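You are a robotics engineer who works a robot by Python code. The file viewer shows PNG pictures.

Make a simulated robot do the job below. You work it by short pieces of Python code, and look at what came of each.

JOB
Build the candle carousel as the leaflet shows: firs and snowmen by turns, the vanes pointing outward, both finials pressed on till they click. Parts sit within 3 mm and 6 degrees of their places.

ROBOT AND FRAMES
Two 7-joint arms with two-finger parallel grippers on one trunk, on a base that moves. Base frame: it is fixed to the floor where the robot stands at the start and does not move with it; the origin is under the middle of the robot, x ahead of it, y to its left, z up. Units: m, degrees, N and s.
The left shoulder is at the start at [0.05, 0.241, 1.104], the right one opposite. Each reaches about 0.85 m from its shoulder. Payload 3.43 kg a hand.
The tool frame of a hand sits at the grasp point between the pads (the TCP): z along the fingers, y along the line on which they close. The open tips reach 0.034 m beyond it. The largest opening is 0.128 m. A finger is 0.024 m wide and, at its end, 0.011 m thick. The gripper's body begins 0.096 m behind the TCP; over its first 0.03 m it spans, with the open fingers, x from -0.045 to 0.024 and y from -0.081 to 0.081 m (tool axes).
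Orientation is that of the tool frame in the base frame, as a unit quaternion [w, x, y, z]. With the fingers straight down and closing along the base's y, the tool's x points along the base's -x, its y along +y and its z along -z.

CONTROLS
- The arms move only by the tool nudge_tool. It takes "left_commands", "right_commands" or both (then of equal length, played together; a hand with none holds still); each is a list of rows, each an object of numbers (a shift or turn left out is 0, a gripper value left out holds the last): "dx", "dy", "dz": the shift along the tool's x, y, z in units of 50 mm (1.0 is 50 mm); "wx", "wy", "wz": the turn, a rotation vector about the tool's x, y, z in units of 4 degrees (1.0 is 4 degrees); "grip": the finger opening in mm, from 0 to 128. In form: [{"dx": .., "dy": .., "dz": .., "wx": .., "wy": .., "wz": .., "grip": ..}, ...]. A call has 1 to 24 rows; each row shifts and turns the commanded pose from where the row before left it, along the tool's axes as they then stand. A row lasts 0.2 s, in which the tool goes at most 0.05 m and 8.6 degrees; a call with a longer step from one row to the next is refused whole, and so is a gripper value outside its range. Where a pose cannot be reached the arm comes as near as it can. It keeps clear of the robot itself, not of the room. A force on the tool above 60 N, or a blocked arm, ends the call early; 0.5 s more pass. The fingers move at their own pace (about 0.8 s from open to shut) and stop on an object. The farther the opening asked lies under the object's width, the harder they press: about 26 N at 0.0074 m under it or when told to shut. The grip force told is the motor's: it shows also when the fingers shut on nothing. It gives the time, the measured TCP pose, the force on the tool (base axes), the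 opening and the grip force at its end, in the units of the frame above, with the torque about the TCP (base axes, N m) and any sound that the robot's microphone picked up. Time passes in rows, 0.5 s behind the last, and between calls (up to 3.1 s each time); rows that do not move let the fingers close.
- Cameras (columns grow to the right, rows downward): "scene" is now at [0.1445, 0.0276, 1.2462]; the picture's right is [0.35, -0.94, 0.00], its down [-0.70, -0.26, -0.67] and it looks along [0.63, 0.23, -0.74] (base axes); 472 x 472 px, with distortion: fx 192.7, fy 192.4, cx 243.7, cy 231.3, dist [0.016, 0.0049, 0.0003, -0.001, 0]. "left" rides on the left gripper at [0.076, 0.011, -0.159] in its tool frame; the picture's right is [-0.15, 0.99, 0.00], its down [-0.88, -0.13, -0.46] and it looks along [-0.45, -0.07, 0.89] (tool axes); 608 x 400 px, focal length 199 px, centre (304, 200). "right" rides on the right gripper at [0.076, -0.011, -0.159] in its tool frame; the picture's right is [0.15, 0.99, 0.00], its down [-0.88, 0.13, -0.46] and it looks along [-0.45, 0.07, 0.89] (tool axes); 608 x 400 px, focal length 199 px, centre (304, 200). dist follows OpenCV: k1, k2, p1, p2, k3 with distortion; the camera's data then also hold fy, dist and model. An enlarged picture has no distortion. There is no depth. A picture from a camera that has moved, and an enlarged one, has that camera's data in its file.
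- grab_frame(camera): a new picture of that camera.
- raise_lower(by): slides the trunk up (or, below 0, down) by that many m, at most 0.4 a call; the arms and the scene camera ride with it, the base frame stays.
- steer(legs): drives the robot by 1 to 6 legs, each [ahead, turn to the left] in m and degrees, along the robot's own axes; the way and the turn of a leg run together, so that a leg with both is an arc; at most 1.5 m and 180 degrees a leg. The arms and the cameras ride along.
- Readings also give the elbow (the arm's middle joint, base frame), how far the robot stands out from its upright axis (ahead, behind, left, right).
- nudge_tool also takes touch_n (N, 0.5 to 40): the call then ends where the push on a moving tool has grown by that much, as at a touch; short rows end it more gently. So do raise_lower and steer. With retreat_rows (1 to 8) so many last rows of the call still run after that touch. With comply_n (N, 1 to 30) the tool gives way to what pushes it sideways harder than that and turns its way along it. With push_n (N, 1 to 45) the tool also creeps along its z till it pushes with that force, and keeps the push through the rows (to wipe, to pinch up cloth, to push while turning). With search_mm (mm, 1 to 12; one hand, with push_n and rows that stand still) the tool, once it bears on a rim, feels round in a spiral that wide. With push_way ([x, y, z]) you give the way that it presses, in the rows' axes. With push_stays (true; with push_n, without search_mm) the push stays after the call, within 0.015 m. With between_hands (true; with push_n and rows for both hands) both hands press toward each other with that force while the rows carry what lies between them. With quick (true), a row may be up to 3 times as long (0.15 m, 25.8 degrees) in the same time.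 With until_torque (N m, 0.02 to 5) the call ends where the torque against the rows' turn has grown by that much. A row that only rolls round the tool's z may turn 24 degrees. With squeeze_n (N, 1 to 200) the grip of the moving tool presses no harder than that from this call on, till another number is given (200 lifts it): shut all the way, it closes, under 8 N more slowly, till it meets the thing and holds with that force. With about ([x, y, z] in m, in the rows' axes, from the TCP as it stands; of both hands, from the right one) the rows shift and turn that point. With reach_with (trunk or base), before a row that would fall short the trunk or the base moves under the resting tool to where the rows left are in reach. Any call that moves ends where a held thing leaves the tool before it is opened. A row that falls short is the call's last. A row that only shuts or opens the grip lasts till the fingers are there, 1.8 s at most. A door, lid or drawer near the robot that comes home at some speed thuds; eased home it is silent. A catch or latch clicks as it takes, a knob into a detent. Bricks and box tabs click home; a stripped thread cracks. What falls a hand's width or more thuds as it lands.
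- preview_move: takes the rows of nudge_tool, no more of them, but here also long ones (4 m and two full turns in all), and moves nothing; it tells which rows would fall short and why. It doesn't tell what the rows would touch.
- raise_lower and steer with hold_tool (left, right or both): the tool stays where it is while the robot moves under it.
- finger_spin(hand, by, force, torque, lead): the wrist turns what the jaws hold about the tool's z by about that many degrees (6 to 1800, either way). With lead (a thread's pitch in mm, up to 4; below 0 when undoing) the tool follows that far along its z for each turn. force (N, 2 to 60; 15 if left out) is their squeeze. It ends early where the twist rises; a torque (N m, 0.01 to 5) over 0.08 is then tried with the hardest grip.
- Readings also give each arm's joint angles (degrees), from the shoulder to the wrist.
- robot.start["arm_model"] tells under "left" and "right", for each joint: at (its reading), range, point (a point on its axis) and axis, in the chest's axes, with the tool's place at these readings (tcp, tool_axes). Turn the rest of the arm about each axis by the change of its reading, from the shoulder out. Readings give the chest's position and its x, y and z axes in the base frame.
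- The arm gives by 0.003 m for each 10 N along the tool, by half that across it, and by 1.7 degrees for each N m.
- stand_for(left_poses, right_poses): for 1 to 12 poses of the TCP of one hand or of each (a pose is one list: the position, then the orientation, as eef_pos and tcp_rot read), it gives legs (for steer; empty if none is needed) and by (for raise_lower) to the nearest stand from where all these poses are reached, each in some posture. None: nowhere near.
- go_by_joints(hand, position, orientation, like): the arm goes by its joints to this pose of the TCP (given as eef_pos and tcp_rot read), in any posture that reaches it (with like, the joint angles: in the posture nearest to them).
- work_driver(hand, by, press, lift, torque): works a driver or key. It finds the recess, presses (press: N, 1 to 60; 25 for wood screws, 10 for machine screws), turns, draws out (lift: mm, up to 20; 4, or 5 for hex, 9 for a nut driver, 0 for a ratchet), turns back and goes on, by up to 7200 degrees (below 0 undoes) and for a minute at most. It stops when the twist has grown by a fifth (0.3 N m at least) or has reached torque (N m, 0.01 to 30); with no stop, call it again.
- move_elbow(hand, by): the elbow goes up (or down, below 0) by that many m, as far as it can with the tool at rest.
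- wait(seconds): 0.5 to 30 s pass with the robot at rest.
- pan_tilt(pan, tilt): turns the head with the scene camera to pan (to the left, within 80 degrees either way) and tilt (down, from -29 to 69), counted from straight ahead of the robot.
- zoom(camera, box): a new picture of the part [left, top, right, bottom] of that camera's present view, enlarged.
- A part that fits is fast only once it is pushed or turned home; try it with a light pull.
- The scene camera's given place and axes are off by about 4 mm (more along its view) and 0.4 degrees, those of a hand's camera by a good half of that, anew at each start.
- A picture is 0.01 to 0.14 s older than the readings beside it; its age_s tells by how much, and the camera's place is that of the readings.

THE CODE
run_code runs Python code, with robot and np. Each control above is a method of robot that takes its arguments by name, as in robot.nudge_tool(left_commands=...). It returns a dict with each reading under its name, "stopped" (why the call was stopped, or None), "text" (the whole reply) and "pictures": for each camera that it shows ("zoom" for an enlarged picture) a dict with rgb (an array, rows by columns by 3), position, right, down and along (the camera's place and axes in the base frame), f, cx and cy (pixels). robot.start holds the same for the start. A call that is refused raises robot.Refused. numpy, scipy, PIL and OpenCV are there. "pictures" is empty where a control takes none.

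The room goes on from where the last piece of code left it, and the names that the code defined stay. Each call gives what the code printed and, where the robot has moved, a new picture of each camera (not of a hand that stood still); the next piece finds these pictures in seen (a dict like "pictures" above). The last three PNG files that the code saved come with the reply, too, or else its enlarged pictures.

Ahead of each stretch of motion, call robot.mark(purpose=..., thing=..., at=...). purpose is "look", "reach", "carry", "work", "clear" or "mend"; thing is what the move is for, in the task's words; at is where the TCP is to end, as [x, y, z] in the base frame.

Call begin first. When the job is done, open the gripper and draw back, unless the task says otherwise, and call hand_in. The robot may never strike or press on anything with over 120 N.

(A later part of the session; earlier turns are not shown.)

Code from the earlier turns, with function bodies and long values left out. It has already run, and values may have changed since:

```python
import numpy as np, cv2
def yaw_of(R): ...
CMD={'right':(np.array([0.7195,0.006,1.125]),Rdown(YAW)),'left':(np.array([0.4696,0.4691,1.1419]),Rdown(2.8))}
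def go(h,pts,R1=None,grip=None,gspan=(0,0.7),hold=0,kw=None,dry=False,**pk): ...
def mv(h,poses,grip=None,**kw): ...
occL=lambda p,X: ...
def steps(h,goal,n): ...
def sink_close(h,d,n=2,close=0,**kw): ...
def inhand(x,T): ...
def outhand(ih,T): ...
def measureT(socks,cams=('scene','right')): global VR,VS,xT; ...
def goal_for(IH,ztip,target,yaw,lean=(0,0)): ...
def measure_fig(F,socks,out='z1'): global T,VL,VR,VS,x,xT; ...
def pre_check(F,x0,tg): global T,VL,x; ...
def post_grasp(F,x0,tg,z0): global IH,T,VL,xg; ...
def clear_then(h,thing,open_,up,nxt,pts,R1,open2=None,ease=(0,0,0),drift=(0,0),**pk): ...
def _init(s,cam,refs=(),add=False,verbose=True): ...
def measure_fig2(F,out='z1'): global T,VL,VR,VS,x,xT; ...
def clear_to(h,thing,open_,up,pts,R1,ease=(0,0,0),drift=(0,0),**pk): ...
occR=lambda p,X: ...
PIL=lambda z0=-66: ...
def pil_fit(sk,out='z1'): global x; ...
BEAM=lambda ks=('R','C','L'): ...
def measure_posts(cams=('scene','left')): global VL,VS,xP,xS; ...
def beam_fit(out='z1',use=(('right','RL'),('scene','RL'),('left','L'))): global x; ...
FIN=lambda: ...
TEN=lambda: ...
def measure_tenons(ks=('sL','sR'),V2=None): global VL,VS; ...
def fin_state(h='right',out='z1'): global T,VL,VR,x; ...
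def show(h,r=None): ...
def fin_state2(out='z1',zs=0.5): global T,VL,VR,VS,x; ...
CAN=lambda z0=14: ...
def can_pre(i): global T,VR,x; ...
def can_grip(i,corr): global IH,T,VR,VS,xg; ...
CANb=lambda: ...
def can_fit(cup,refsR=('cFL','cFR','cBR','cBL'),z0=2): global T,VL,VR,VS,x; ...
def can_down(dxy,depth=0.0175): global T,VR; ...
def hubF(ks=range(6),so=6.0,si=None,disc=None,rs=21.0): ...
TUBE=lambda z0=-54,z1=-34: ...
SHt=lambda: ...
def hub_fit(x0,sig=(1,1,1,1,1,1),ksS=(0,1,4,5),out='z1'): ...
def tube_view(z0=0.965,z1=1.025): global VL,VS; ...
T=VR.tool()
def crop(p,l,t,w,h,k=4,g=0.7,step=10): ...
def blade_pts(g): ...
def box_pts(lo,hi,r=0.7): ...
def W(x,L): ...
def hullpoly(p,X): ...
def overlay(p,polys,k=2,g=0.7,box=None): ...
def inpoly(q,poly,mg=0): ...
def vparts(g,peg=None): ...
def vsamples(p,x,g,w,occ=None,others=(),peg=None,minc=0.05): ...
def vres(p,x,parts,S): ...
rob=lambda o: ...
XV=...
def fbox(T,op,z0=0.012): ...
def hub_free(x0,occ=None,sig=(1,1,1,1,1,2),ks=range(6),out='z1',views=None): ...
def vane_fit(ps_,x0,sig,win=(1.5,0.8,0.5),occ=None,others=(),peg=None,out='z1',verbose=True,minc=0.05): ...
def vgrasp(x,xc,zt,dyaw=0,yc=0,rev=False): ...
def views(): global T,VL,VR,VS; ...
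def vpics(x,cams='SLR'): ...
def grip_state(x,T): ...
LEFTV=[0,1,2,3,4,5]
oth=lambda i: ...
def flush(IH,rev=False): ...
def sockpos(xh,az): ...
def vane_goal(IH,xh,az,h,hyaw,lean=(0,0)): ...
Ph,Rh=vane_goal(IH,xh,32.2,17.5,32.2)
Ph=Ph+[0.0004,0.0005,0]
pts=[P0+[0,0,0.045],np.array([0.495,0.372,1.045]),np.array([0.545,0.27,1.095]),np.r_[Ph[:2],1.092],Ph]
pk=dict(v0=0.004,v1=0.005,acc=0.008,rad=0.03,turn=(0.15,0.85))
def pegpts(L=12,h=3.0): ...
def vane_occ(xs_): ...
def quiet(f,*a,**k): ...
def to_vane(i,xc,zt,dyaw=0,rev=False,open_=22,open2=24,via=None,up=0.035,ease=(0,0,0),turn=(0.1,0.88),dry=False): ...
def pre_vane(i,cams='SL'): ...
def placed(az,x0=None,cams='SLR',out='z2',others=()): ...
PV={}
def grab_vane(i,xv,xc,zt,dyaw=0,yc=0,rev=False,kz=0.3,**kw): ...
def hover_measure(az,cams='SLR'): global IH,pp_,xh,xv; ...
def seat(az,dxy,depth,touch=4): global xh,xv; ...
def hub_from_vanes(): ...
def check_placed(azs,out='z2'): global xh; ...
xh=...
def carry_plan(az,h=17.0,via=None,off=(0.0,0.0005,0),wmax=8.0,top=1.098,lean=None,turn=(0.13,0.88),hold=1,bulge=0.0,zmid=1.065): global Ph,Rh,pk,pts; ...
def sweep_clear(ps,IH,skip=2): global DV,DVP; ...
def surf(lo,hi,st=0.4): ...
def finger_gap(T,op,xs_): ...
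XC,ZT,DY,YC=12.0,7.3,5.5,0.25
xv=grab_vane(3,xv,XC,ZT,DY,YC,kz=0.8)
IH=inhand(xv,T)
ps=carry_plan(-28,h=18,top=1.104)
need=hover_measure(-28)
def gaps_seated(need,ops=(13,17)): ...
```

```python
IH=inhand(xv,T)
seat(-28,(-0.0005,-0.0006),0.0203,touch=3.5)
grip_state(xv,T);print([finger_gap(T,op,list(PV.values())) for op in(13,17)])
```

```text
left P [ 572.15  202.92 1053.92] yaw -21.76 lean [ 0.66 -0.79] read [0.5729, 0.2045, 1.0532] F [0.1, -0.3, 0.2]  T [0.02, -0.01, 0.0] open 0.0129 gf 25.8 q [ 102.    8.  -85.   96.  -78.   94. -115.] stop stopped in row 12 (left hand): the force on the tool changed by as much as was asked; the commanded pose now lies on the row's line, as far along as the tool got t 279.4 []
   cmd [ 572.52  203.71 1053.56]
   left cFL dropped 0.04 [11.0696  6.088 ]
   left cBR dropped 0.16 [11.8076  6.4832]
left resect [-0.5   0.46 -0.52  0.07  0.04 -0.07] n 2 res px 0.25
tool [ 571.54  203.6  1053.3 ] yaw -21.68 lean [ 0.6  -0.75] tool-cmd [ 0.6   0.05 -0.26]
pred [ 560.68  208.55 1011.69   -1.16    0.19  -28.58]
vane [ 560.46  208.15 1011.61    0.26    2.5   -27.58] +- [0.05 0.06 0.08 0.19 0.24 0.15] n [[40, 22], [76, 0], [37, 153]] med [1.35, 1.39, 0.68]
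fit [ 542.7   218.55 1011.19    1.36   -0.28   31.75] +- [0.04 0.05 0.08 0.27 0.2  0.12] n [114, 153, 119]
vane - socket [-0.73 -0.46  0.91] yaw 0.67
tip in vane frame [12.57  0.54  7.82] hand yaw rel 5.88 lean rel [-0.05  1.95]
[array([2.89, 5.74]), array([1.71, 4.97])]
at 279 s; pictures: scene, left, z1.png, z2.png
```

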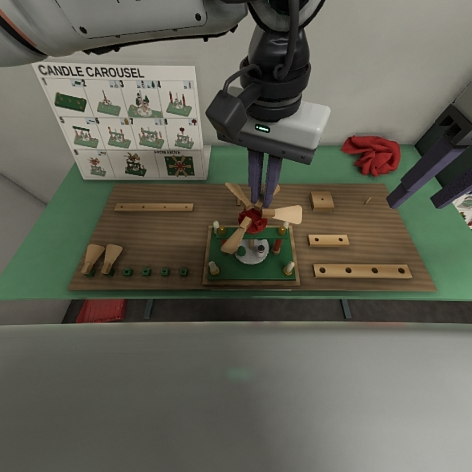

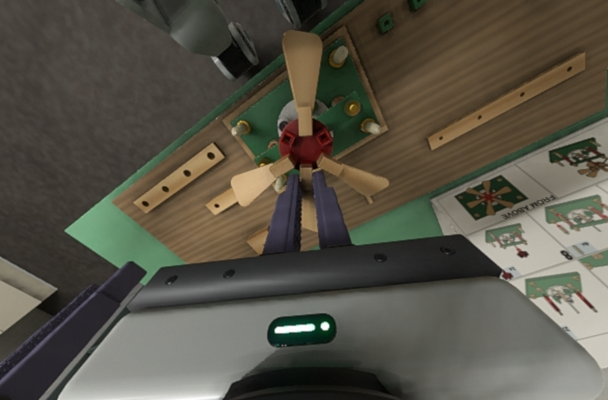

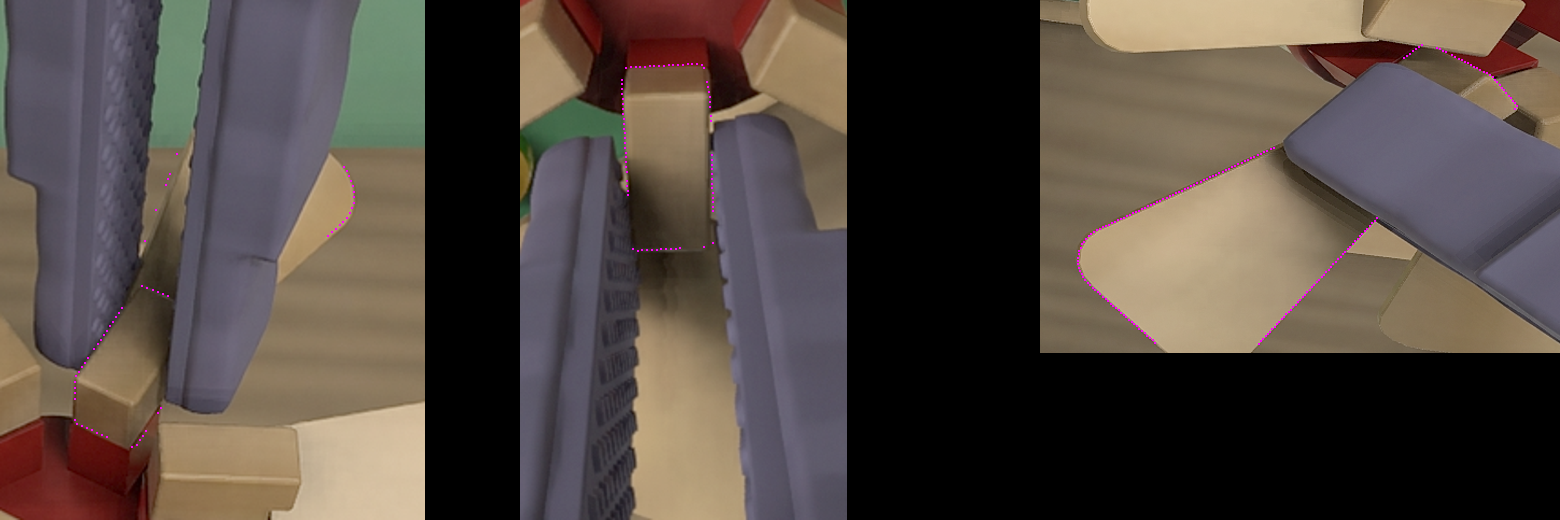

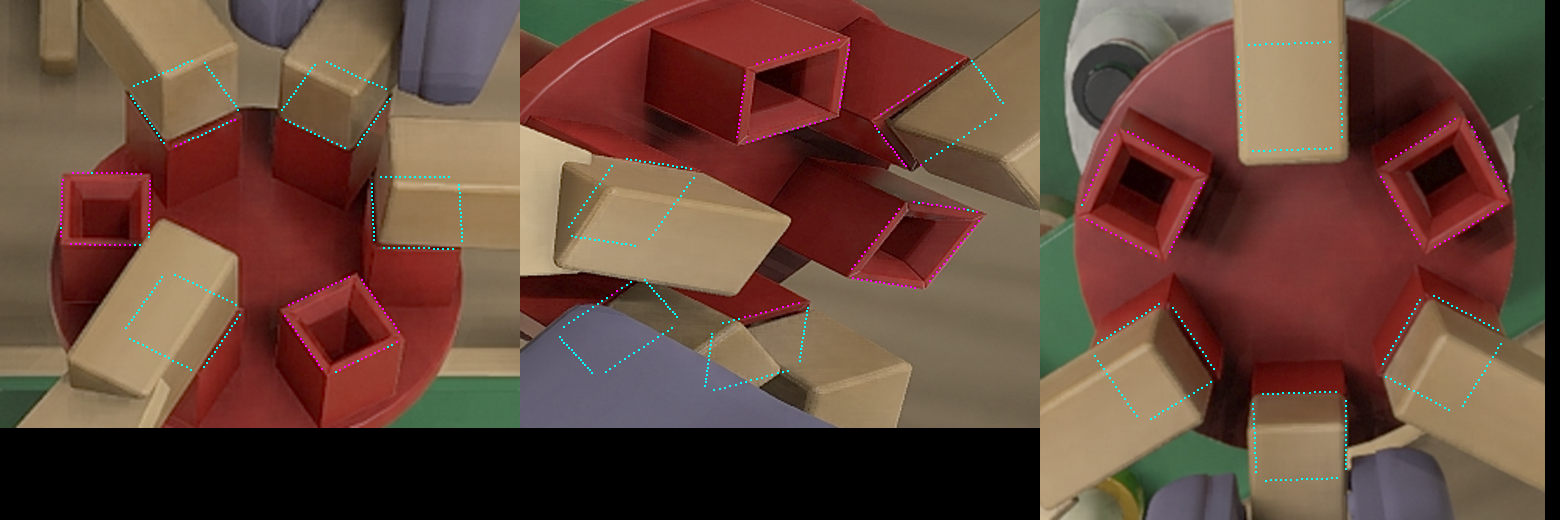

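```python
def to_vane(i,xc,zt,dyaw=0,rev=False,open_=22,open2=24,via=None,up=0.035,ease=(0,0,0),turn=(0.1,0.88),dry=False,drift=(0,0),v0=0.006):
    Pg,Rg=vgrasp(XV[i],xc,zt,dyaw,rev=rev);pre=Pg+[0.0,0.0008,0.0165-zt/1000]
    P0,R0=CMD['left'];mid=np.array([0.5*P0[0]+0.5*pre[0]-0.005,max(0.37,pre[1]-0.16),1.08])
    pts=[mid,pre+[0,-0.004,0.06],pre]
    pk=dict(v0=v0,v1=0.006,acc=0.010,rad=0.04,turn=turn,via=via)
    if dry:
        ps=go('left',[P0+[*drift,up]]+pts,Rg,hold=1,dry=True,**pk);print(np.array([np.r_[p[0]*1000,yaw_of(p[1])] for p in ps]).round(0));return
    return clear_then('left','vane',open_,up,'vane',pts,Rg,open2=open2,ease=ease,drift=drift,**pk)
ex=lambda a,d:(d*np.cos(np.radians(a)),d*np.sin(np.radians(a)))
DY=6.3;YC=0.5
to_vane(4,XC,ZT,DY,up=0.05,drift=ex(-28,0.006),v0=0.002,dry=True)
```

```text
17 rows every row is in reach
[[ 572.  203. 1060.  -22.]
 [ 573.  203. 1076.  -22.]
 [ 572.  217. 1097.  -22.]
 [ 564.  251. 1098.  -20.]
 [ 554.  290. 1094.  -17.]
 [ 544.  330. 1089.  -14.]
 [ 534.  369. 1085.  -11.]
 [ 524.  408. 1077.   -7.]
 [ 516.  443. 1058.   -3.]
 [ 508.  474. 1033.    0.]
 [ 500.  506. 1008.    4.]
 [ 493.  537.  983.    7.]
 [ 487.  562.  954.    9.]
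 [ 485.  572.  927.    9.]
 [ 484.  574.  907.    9.]
 [ 484.  575.  896.    9.]
 [ 484.  575.  896.    9.]]
at 279 s; pictures: scene
```

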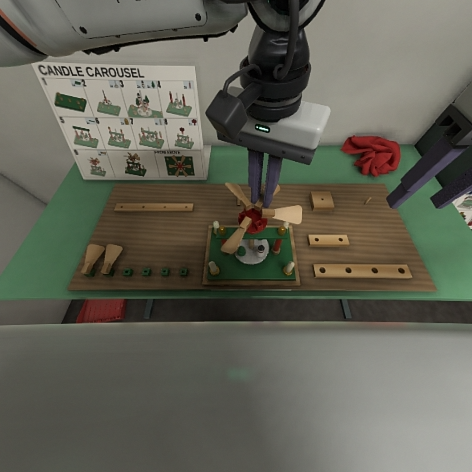

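```python
PV[332]=np.r_[xv[:5],332]
r=to_vane(4,XC,ZT,DY,open_=17,open2=26,up=0.05,drift=ex(-28,0.006),v0=0.002)
xv,tp=pre_vane(4)
xh[:2]+=ex(-28,1.0)
check_placed([32,152,272,332])
```

```text
left P [ 571.59  203.47 1051.97] yaw -21.78 lean [ 0.6  -0.81] read [0.5706, 0.2045, 1.0532] F [-0.5, -0.3, 0.3] [0.23, -0.14, 0.5] T [0.0, -0.04, 0.01] open 0.017 gf 0.1 q [ 102.    8.  -85.   96.  -78.   94. -115.] stop None t 280.2 []
   cmd [ 570.94  203.55 1053.56]
left P [482.4  573.97 892.2 ] yaw 8.54 lean [-0.22  0.02] read [0.4822, 0.5731, 0.8918] F [-0.7, 0.1, -0.4]  T [0.02, -0.01, -0.01] open 0.0257 gf 0.1 q [  78.   84.  -93.  132. -101.   80. -125.] stop None t 283.8 []
   cmd [484.47 574.58 896.09]
   left cFL dropped 0.12 [9.8482 7.3961]
   left cBL dropped 0.13 [9.8959 7.2846]
  few refs left 0
tool [482.4  573.97 892.2 ] yaw 8.54 lean [-0.22  0.02] tool-cmd [-2.07 -0.6  -3.89]
vane [471.54 574.39 845.98   2.23  -0.32   2.32] +- [0.09 0.06 0.21 0.16 0.22 0.06] n [[11, 24], [91, 142]] med [0.66, 0.31]
tip in vane frame [10.21 -0.75 12.93] hand yaw rel 6.23 lean rel [ 2.   -0.38]
vane [ 561.81  229.11 1011.58    4.64    0.81   31.81] +- [0.05 0.06 0.05 0.1  0.14 0.06] n [[72, 100], [83, 169]] med [0.27, 0.34]
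  vs socket [ 0.37 -0.02  0.76] yaw 0.06
vane [ 524.84  228.06 1012.61   -1.27    1.14  151.9 ] +- [0.03 0.07 0.06 0.1  0.07 0.1 ] n [[66, 131], [151, 164]] med [0.3, 0.53]
  vs socket [-0.26  0.04  0.93] yaw 0.16
vane [ 544.29  196.27 1011.76    0.88   -4.    271.76] +- [0.04 0.04 0.06 0.21 0.07 0.05] n [[71, 129], [74, 205]] med [0.75, 0.21]
  vs socket [ 0.07 -0.82  0.68] yaw 0.01
vane [ 562.38  207.19 1011.28    5.83    1.71  331.55] +- [0.07 0.11 0.1  0.15 0.27 0.18] n [[55, 73], [78, 186]] med [1.15, 0.75]
  vs socket [ 0.3  -0.95  0.57] yaw -0.20
fit [ 543.63  217.71 1011.29    1.68   -0.35   31.79] +- [0.06 0.07 0.07 0.19 0.16 0.15] n [137, 170]
32 vs socket [0.34 0.33 0.75] yaw 0.02 tilt vs hub 3.2
152 vs socket [-0.29  0.43  0.72] yaw 0.11 tilt vs hub 3.3
272 vs socket [ 0.01 -0.45  0.62] yaw -0.03 tilt vs hub 3.7
332 vs socket [ 0.25 -0.6   0.59] yaw -0.24 tilt vs hub 4.6
at 284 s; pictures: scene, left, z1.png, z2.png, z3.png
```

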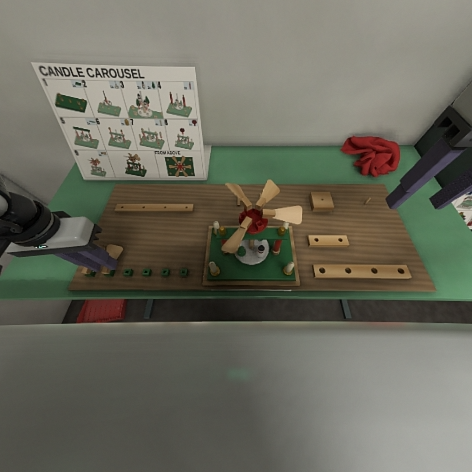

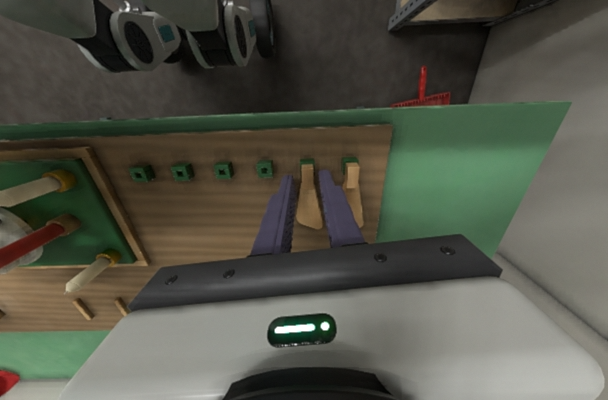

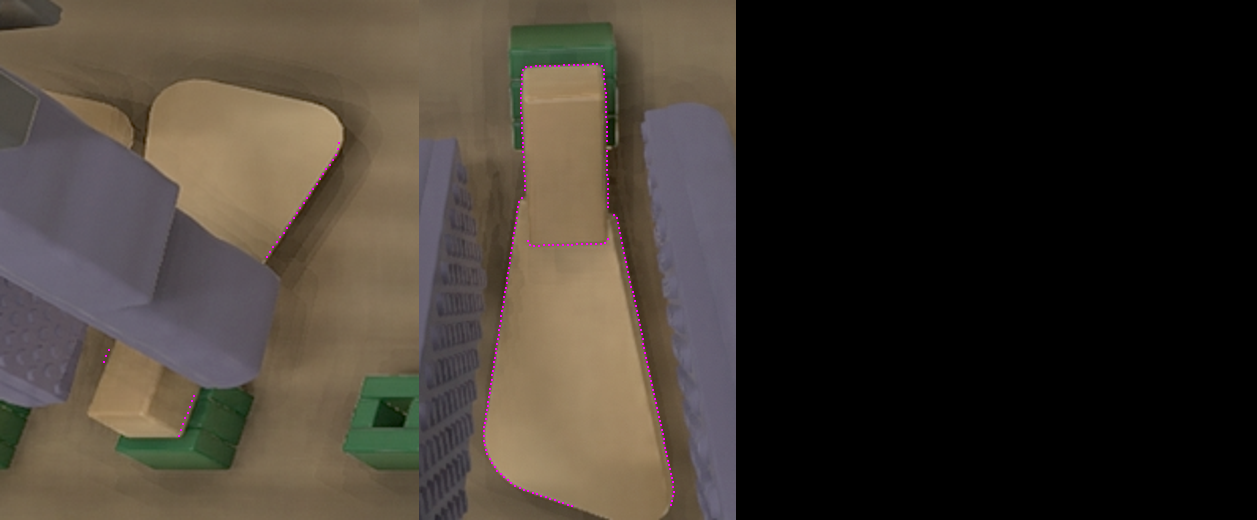

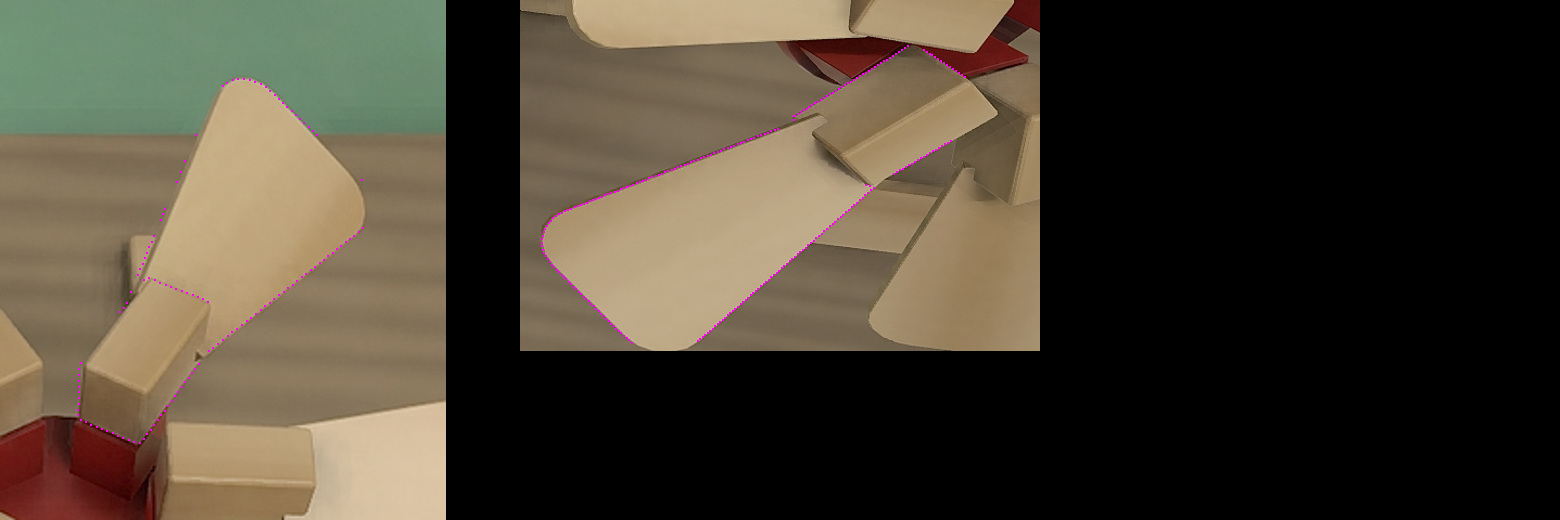

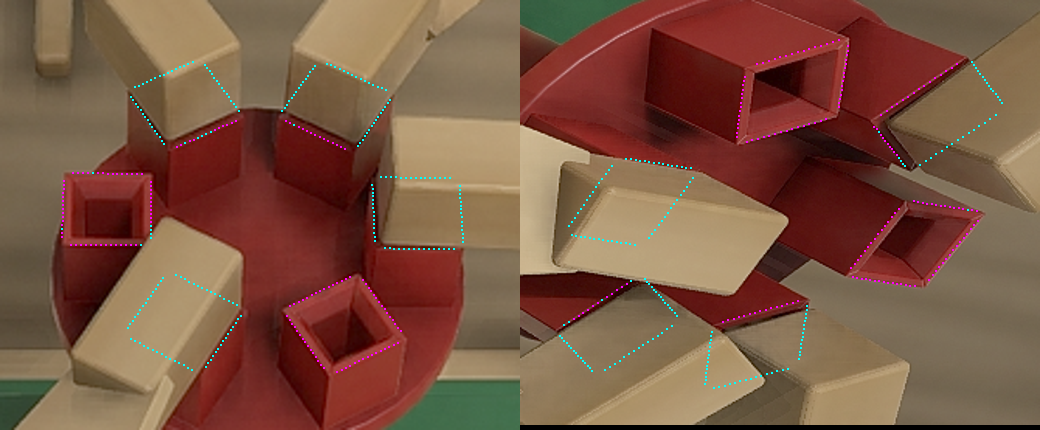

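```python
def left_rel(i,x0=None,zs=1.0):
    x=vane_fit(vpics(XV[i],'L'),XV[i] if x0 is None else x0,(1.5,1.5,zs,0.2,0.2,0.3),occ=occL,others=oth(i));return x,grip_state(x,T)
xv,tp=left_rel(4)
tgt,_=vgrasp(xv,XC,ZT,DY,YC);err=T[0]-CMD['left'][0]
d=tgt-CMD['left'][0]-err*[0.75,0.75,0.85];print(d*1000)
P0,R0=CMD['left']
r=mv('left',[P0+d*0.65,P0+d])
views();xv,tp=left_rel(4,xv)
```

```text
vane [471.57 574.42 845.86   2.13  -0.39   2.31] +- [0.16 0.05 0.39 0.16 0.16 0.06] n [[90, 142]] med [0.32]
tip in vane frame [10.2  -0.75 13.04] hand yaw rel 6.24 lean rel [ 1.89 -0.44]
[ 0.8868  1.2261 -6.3719]
left P [484.05 576.07 886.82] yaw 8.56 lean [-0.06 -0.13] read [0.4853, 0.5745, 0.8867] F [-0.2, 0.0, 0.2]  T [0.01, -0.03, 0.02] open 0.0257 gf 0.0 q [  77.   84.  -93.  132. -102.   79. -125.] stop None t 284.5 []
   cmd [485.36 575.8  889.72]
   left cFL dropped 0.12 [9.919  7.2856]
   left cBL dropped 0.16 [10.9667  8.0902]
  few refs left 0
tool [484.05 576.07 886.82] yaw 8.56 lean [-0.06 -0.13] tool-cmd [-1.31  0.26 -2.9 ]
vane [471.71 575.18 845.58   2.08  -0.32   2.29] +- [0.16 0.05 0.41 0.16 0.16 0.06] n [[90, 138]] med [0.26]
tip in vane frame [12.04  0.37  7.97] hand yaw rel 6.27 lean rel [ 2.   -0.53]
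at 285 s; pictures: scene, left, z1.png
```

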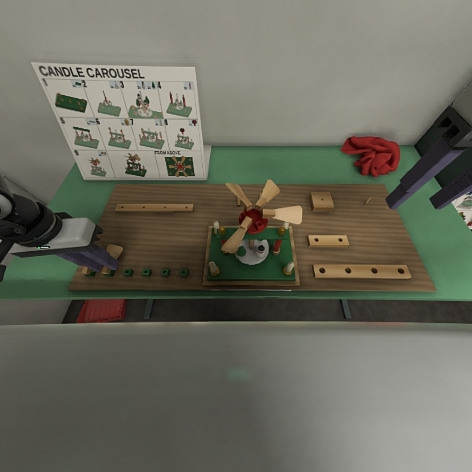

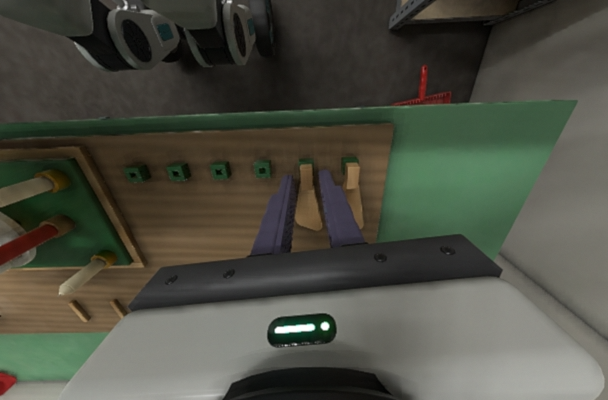

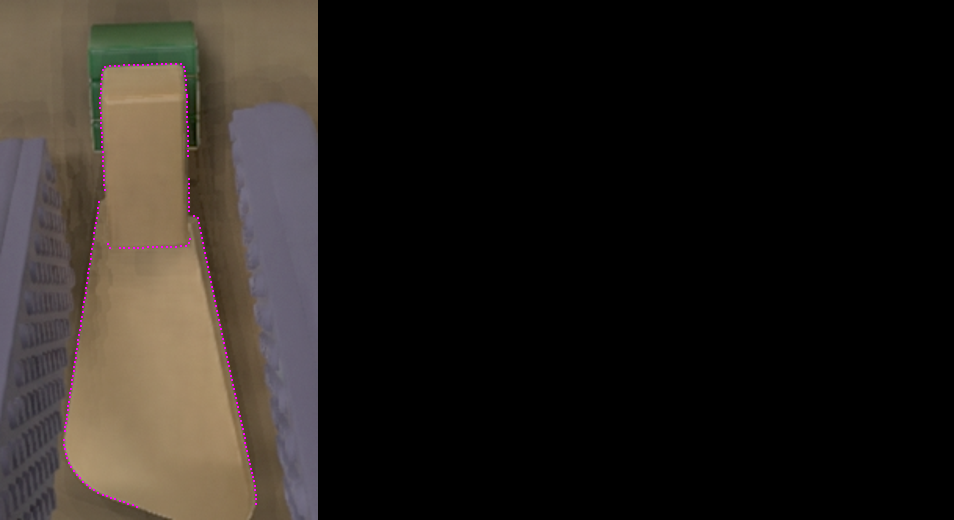

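```python
P0,R0=CMD['left']
r=mv('left',[P0],grip=[0])
views()
xv=vane_fit(vpics(XV[4],'L'),xv-[0,0,0,1,0,0.3],(0.7,0.7,0.4,1,0.5,1),occ=occL,others=oth(4));grip_state(xv,T)
IH=inhand(xv,T)
ps=carry_plan(92,h=18.5,top=1.104);sweep_clear(ps,IH)
```

```text
left P [484.55 575.02 886.92] yaw 9.03 lean [-0.13 -0.05] read [0.4853, 0.5747, 0.8867] F [-0.5, 0.5, 0.2] [-0.29, 0.2, 0.0] T [0.0, -0.01, -0.02] open 0.0132 gf 26.0 q [  77.   84.  -93.  132. -102.   79. -125.] stop None t 285.3 []
   cmd [485.36 575.8  889.72]
   left cFL dropped 0.13 [9.7247 7.2589]
left resect [ 0.06 -0.43  0.71 -0.03 -0.07 -0.01] n 1 res px 0.05
  few refs left 1
tool [484.71 574.37 887.68] yaw 9.01 lean [-0.1  -0.12] tool-cmd [-0.65 -1.44 -2.04]
vane [472.59 575.13 845.84   1.17  -0.39   1.75] +- [0.14 0.12 0.36 0.51 0.47 0.64] n [[60, 4]] med [0.4]
tip in vane frame [11.86 -1.14  8.39] hand yaw rel 7.27 lean rel [ 1.05 -0.55]
19 rows every row is in reach
[[ 485.  576.  898.    9.]
 [ 485.  575.  915.    9.]
 [ 487.  568.  940.    9.]
 [ 490.  546.  967.   14.]
 [ 494.  523.  992.   21.]
 [ 497.  504. 1013.   29.]
 [ 500.  486. 1033.   37.]
 [ 503.  468. 1051.   45.]
 [ 507.  448. 1065.   53.]
 [ 511.  425. 1073.   61.]
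 [ 515.  401. 1080.   69.]
 [ 519.  376. 1087.   77.]
 [ 524.  349. 1095.   85.]
 [ 530.  317. 1102.   92.]
 [ 537.  283. 1104.   99.]
 [ 542.  258. 1097.   99.]
 [ 544.  251. 1081.   99.]
 [ 544.  250. 1072.   99.]
 [ 544.  250. 1072.   99.]]
gaps mm [322. 306. 278. 249. 224. 203. 184. 163. 141. 120. 100.  81.  63.  41.
  22.   9.   7.   7.]
at 285 s; pictures: scene, left, z1.png
```

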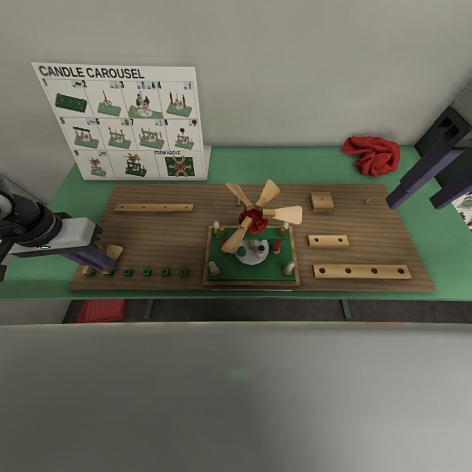

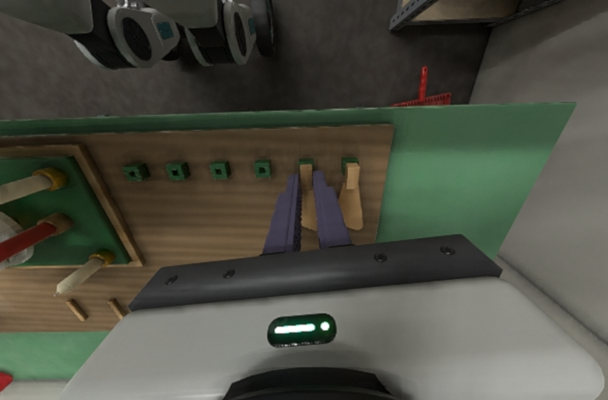

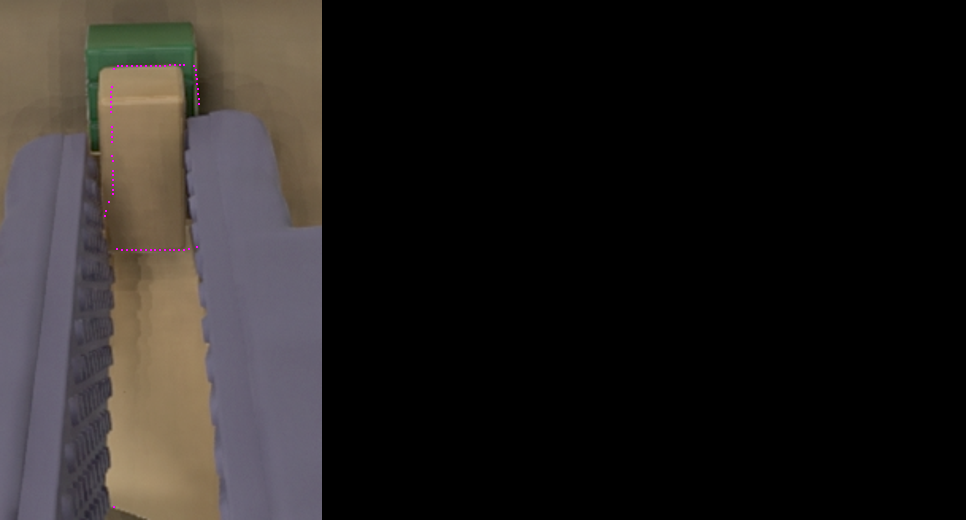

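```python
xv=vane_fit(vpics(XV[4],'L'),[472.4,573.4,846.2,1,-0.3,2.0],(0.7,0.7,0.4,1,0.5,1),win=(1.0,0.6,0.4),occ=occL,others=oth(4),out='z3');tp=grip_state(xv,T)
assert abs(tp[1]-0.5)<0.6
IH=inhand(xv,T)
ps=carry_plan(92,h=18.5,top=1.104)
robot.mark(purpose='carry',thing='vane',at=[float(v) for v in Ph-[0,0,0.0185]])
r=go('left',pts,Rh,hold=1,**pk);LEFTV.remove(4)
need=hover_measure(92)
grip_state(xv,T);gaps_seated(need)
```

```text
vane [472.53 573.29 846.27   1.15  -0.18   2.45] +- [0.14 0.09 0.35 0.96 0.43 0.45] n [[85, 0]] med [0.46]
tip in vane frame [12.    0.51  7.95] hand yaw rel 6.57 lean rel [ 1.04 -0.35]
19 rows every row is in reach
[[ 485.  576.  898.    9.]
 [ 485.  575.  915.    9.]
 [ 487.  568.  939.    9.]
 [ 490.  547.  966.   13.]
 [ 494.  524.  991.   21.]
 [ 497.  504. 1013.   29.]
 [ 500.  486. 1032.   37.]
 [ 503.  468. 1051.   45.]
 [ 507.  448. 1065.   53.]
 [ 511.  425. 1074.   60.]
 [ 515.  401. 1080.   68.]
 [ 519.  376. 1087.   76.]
 [ 523.  348. 1095.   84.]
 [ 529.  317. 1102.   92.]
 [ 536.  282. 1104.   98.]
 [ 541.  258. 1097.   98.]
 [ 542.  251. 1081.   98.]
 [ 543.  250. 1072.   98.]
 [ 543.  250. 1072.   98.]]
left P [ 543.37  248.71 1071.39] yaw 98.51 lean [-0.38  1.08] read [0.5427, 0.2475, 1.0709] F [0.1, 0.0, -1.1]  T [-0.05, 0.01, -0.02] open 0.0132 gf 26.2 q [109.  16. -89. 106. -70.  92.   6.] stop None t 289.3 []
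   cmd [ 542.51  250.43 1071.62] cam-cmd [ 0.86 -1.71 -0.24] read-cmd [ 0.19 -2.93 -0.72] rows 19
   left cFR dropped 0.12 [10.6632  7.8714]
left resect [-0.43 -0.01 -0.32 -0.01  0.03  0.03] n 3 res px 1.42
tool [ 542.84  248.73 1071.08] yaw 98.50 lean [-0.43  1.09] tool-cmd [ 0.33 -1.7  -0.54]
pred [ 543.41  237.4  1029.42    0.74   -0.04   91.94]
vane [ 543.36  237.35 1029.09    0.7     0.31   92.32] +- [0.03 0.07 0.07 0.12 0.16 0.15] n [[24, 111, 5], [84, 4, 10], [85, 15, 42]] med [0.74, 0.77, 0.85]
fit [ 543.56  217.87 1011.97    0.32   -1.25   32.05] +- [0.05 0.07 0.09 0.28 0.28 0.16] n [88, 136, 82]
socket [ 542.82  238.85 1012.43] az 92.05 peg tip [ 543.2   237.28 1016.09] need [-0.39  1.57 -3.66] by pred [-0.43  1.44 -3.99]
tip in vane frame [11.99  0.38  8.36] hand yaw rel 6.19 lean rel [ 1.39 -0.33]
finger gaps when seated [array([2.13, 5.22]), array([0.94, 4.44])]
at 289 s; pictures: scene, left, z3.png, z1.png, z2.png
```

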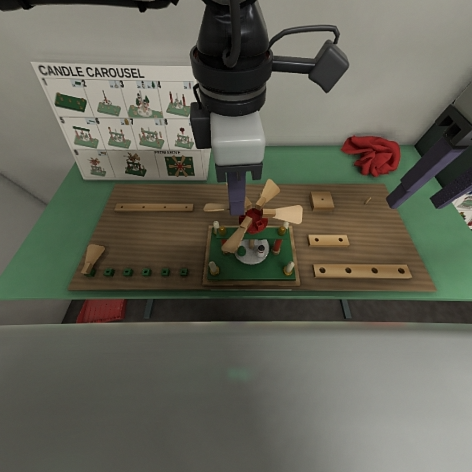

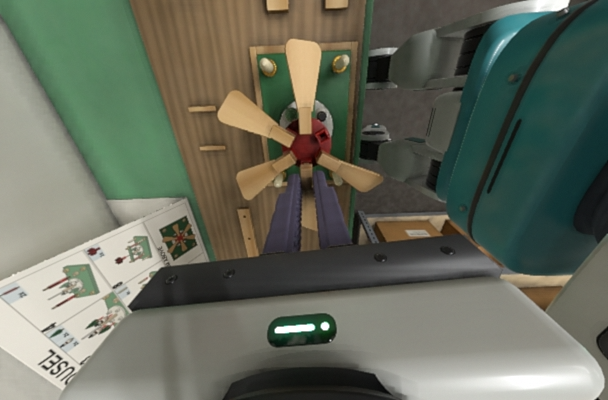

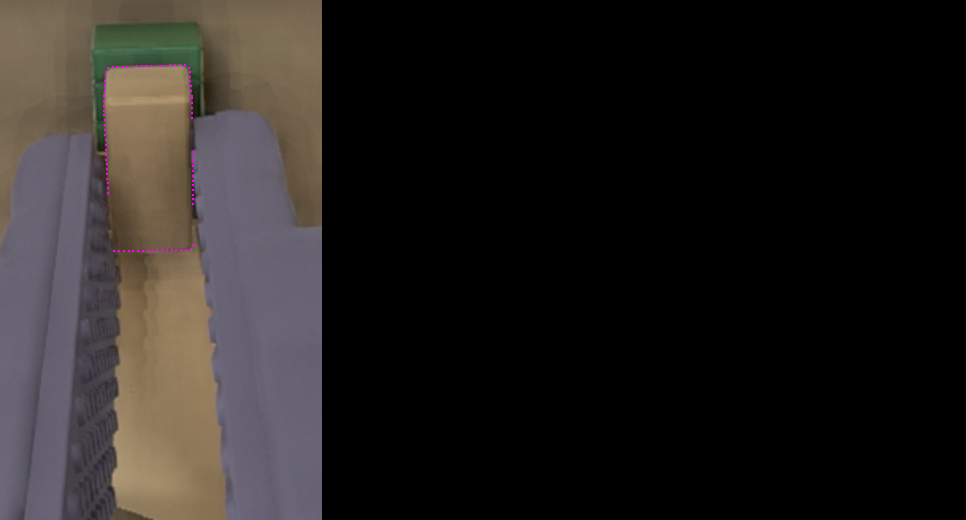

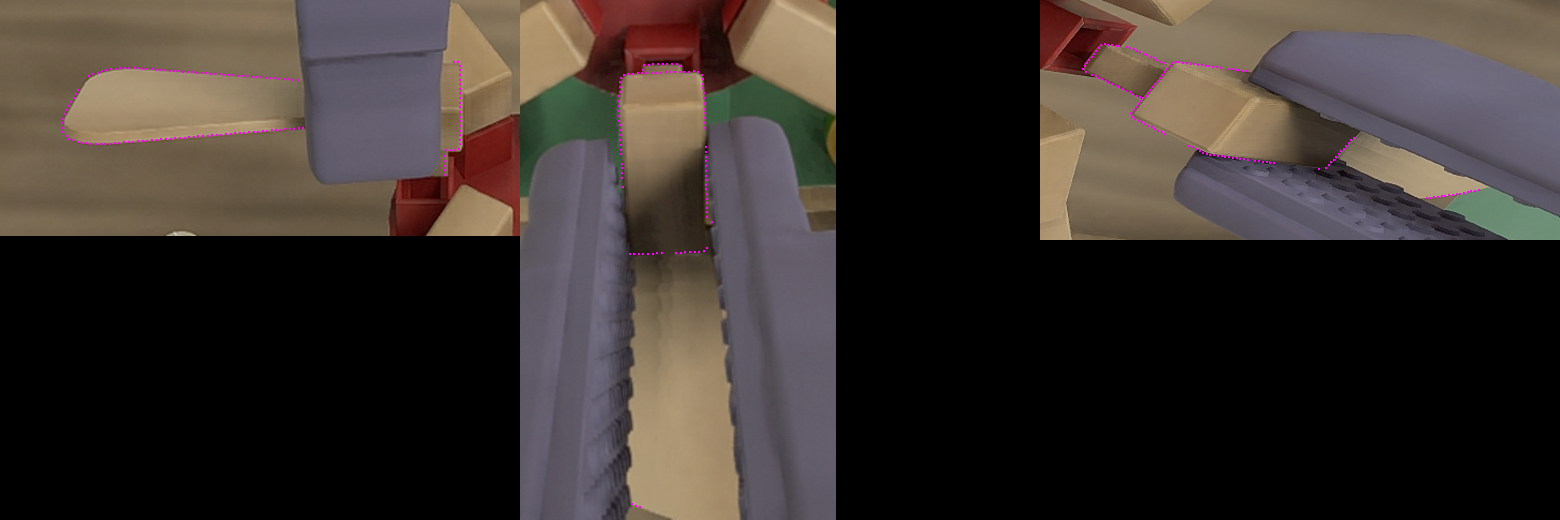

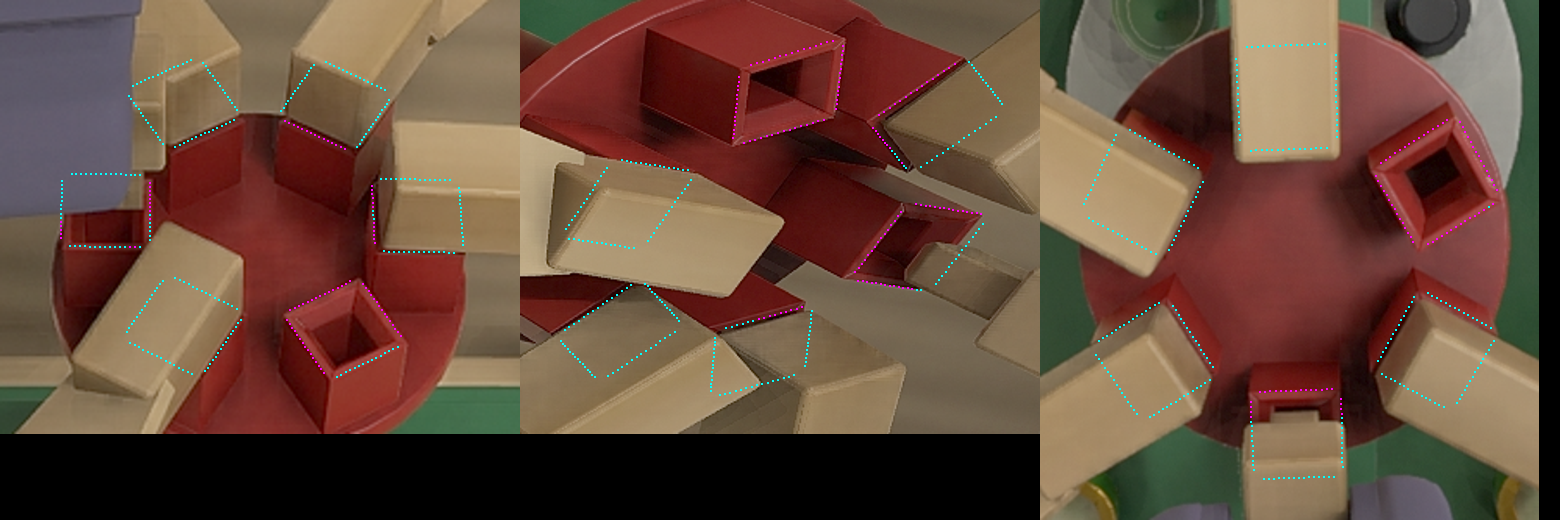

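```python
IH=inhand(xv,T);xh=np.array([543.6,217.7,1011.3,1.5,-0.4,31.9])
seat(92,(-0.0003,0.0014),0.0195,touch=3.5)
grip_state(xv,T);print([finger_gap(T,op,list(PV.values())) for op in(13,17)])
```

```text
left P [ 542.29  252.8  1053.23] yaw 98.55 lean [-0.5   1.12] read [0.5427, 0.2526, 1.052] F [-0.3, 0.5, -0.4]  T [0.01, 0.02, -0.01] open 0.0132 gf 26.3 q [107.  16. -90. 107. -72.  91.   7.] stop stopped in row 12 (left hand): the force on the tool changed by as much as was asked; the commanded pose now lies on the row's line, as far along as the tool got t 292.5 []
   cmd [ 542.5   252.7  1052.62]
   left cFL dropped 0.13 [10.5985  6.8206]
   left cFR dropped 0.08 [10.4042  7.8188]
left resect [ 0.15 -0.2  -0.15  0.02 -0.03  0.03] n 2 res px 0.14
tool [ 542.54  252.55 1053.06] yaw 98.51 lean [-0.48  1.1 ] tool-cmd [0.33 0.72 0.44]
pred [ 543.02  241.18 1011.06    0.76    0.31   92.34]
vane [ 542.8   241.16 1011.07    1.01    0.62   91.96] +- [0.05 0.07 0.09 0.16 0.19 0.16] n [[20, 104], [75, 4], [89, 14]] med [0.31, 1.23, 0.75]
fit [ 543.95  217.76 1012.62    1.86   -0.93   33.37] +- [0.09 0.14 0.25 0.67 0.66 0.38] n [52, 61, 63]
vane - socket [ 0.08  2.44 -1.93] yaw -1.41
tip in vane frame [11.96  0.29  8.42] hand yaw rel 6.58 lean rel [ 1.7  -0.58]
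[array([4.11, 7.07]), array([2.92, 6.28])]
at 292 s; pictures: scene, left, z1.png, z2.png
```

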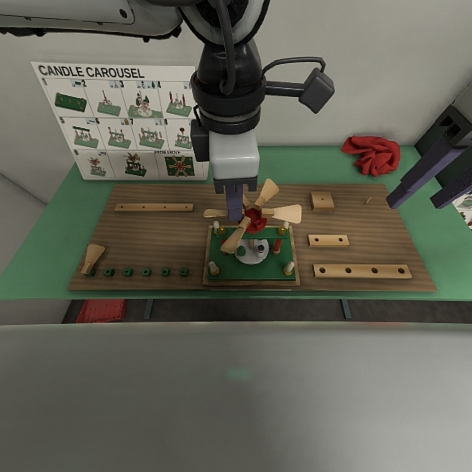

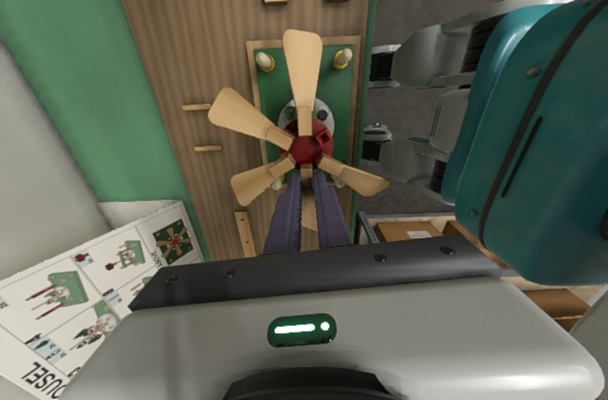

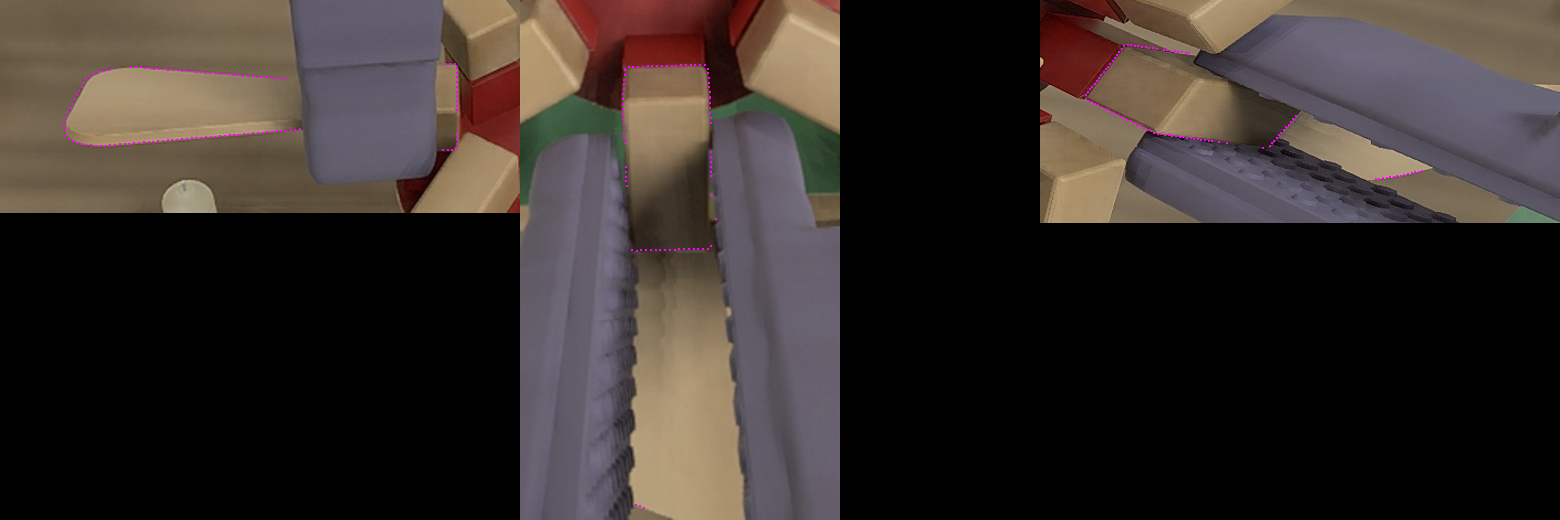

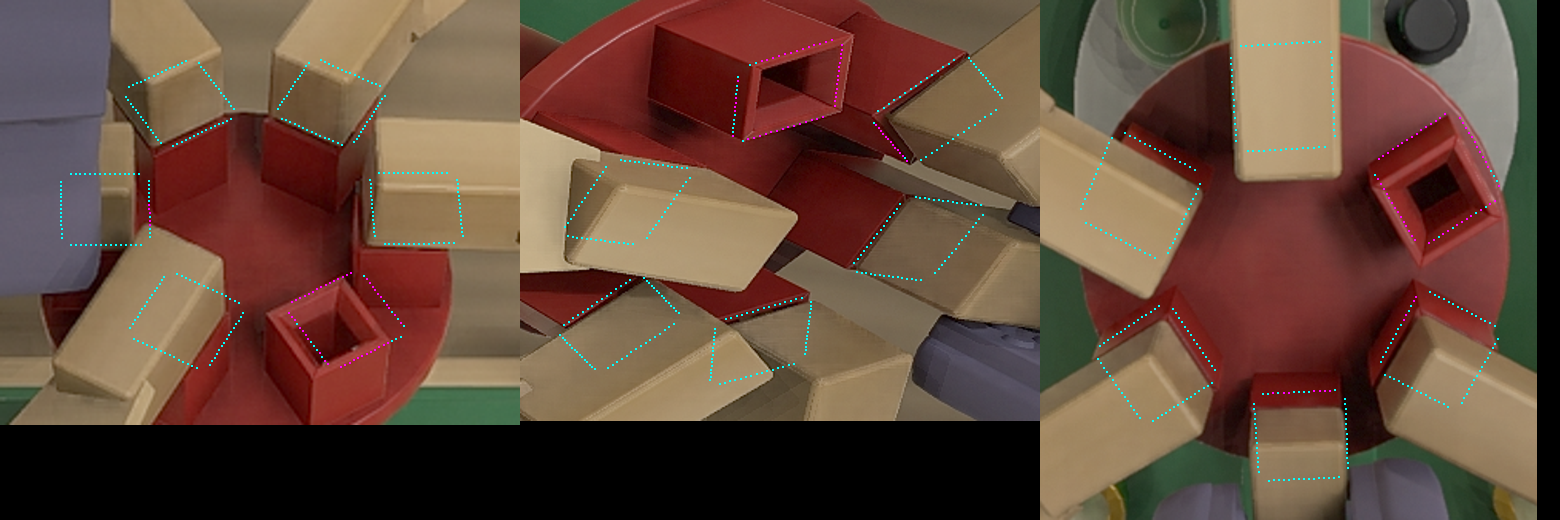

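```python
PV[92]=np.r_[xv[:5],92]
to_vane(5,XC,ZT,DY,rev=True,up=0.045,drift=ex(92,0.005),v0=0.002,dry=True)
r=to_vane(5,XC,ZT,DY,rev=True,open_=17.2,open2=26,up=0.045,drift=ex(92,0.005),v0=0.002)
views();xv,tp=left_rel(5)
xh=np.array([543.6,219.4,1011.2,1.5,0.6,31.9])
def placed(az,x0=None,cams='SLR',out='z2',others=()):
    s,a=sockpos(xh,az);x0=np.r_[s+[0.3*np.cos(np.radians(a)),0.3*np.sin(np.radians(a)),0.7],xh[3]+3.2*np.cos(np.radians(a)),xh[4]+3.2*np.sin(np.radians(a)),a] if x0 is None else x0
    return vane_fit(vpics(x0,cams),x0,(1,1,1,1,1,2),win=(1.5,0.9,0.5,0.4),occ=occL,out=out,others=others)
check_placed([32,152,272,332,92])
```

```text
19 rows every row is in reach
[[ 542.  253. 1059.   98.]
 [ 542.  257. 1075.   98.]
 [ 539.  276. 1092.   98.]
 [ 533.  311. 1093.  104.]
 [ 527.  347. 1090.  112.]
 [ 521.  379. 1087.  120.]
 [ 516.  408. 1085.  128.]
 [ 512.  435. 1082.  135.]
 [ 508.  461. 1074.  143.]
 [ 504.  485. 1061.  151.]
 [ 500.  507. 1044.  158.]
 [ 497.  530. 1026.  166.]
 [ 493.  554. 1006.  174.]
 [ 488.  582.  984. -178.]
 [ 484.  608.  956. -172.]
 [ 483.  619.  927. -171.]
 [ 483.  621.  907. -171.]
 [ 483.  621.  896. -171.]
 [ 483.  621.  896. -171.]]
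left P [ 542.3   252.82 1053.24] yaw 98.55 lean [-0.5   1.12] read [0.5426, 0.2526, 1.052] F [-0.5, 1.0, 0.6] [0.07, 0.13, 0.17] T [0.01, 0.0, 0.0] open 0.017 gf 0.0 q [107.  16. -90. 107. -72.  91.   7.] stop None t 293.2 []
   cmd [ 542.21  251.83 1052.62]
left P [483.9  621.11 895.  ] yaw -171.09 lean [ 0.01 -0.32] read [0.4832, 0.6216, 0.8945] F [-0.1, -0.1, 0.3]  T [-0.01, -0.01, 0.0] open 0.0262 gf 0.1 q [  91.   91. -105.  128.  -98.   79.   44.] stop None t 297.3 []
   cmd [482.6  621.43 896.12]
  few refs left 0
tool [483.9  621.11 895.  ] yaw -171.09 lean [ 0.01 -0.32] tool-cmd [ 1.3  -0.32 -1.12]
vane [470.9  620.73 845.97   2.15  -0.43   2.21] +- [0.36 0.06 0.7  0.19 0.17 0.07] n [[69, 133]] med [0.36]
tip in vane frame [12.42 -0.17 15.8 ] hand yaw rel -173.29 lean rel [ 2.12 -0.83]
vane [ 561.5   231.53 1011.15    4.43    2.1    32.5 ] +- [0.05 0.06 0.05 0.1  0.13 0.06] n [[68, 100], [92, 169]] med [0.31, 0.31]
vane [ 524.39  229.76 1012.31   -1.5     2.03  152.8 ] +- [0.03 0.07 0.06 0.1  0.07 0.1 ] n [[64, 133], [151, 163]] med [0.78, 0.5]
vane [ 544.33  198.28 1012.19    0.88   -2.78  272.53] +- [0.04 0.04 0.07 0.2  0.07 0.04] n [[67, 145], [84, 207]] med [0.8, 0.21]
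vane [ 562.4   209.64 1011.39    5.45    2.67  332.2 ] +- [0.06 0.09 0.09 0.14 0.26 0.16] n [[47, 58], [72, 176]] med [0.66, 0.41]
vane [ 542.22  241.14 1011.46    1.83    3.84   92.54] +- [0.05 0.09 0.08 0.11 0.07 0.07] n [[70, 121], [121, 150]] med [0.79, 0.35]
fit [ 543.42  219.78 1011.2     1.46    0.86   32.48] +- [0.08 0.13 0.11 0.23 0.3  0.28] n [66, 116]
32 vs socket [0.37 0.48 0.58] yaw 0.02 tilt vs hub 3.2
152 vs socket [-0.41  0.28  0.78] yaw 0.31 tilt vs hub 3.2
272 vs socket [ 0.   -0.52  0.7 ] yaw 0.04 tilt vs hub 3.7
332 vs socket [ 0.36 -0.44  0.52] yaw -0.28 tilt vs hub 4.4
92 vs socket [-0.28  0.38  0.55] yaw 0.06 tilt vs hub 3.0
at 297 s; pictures: scene, left, z1.png, z2.png, z3.png
```

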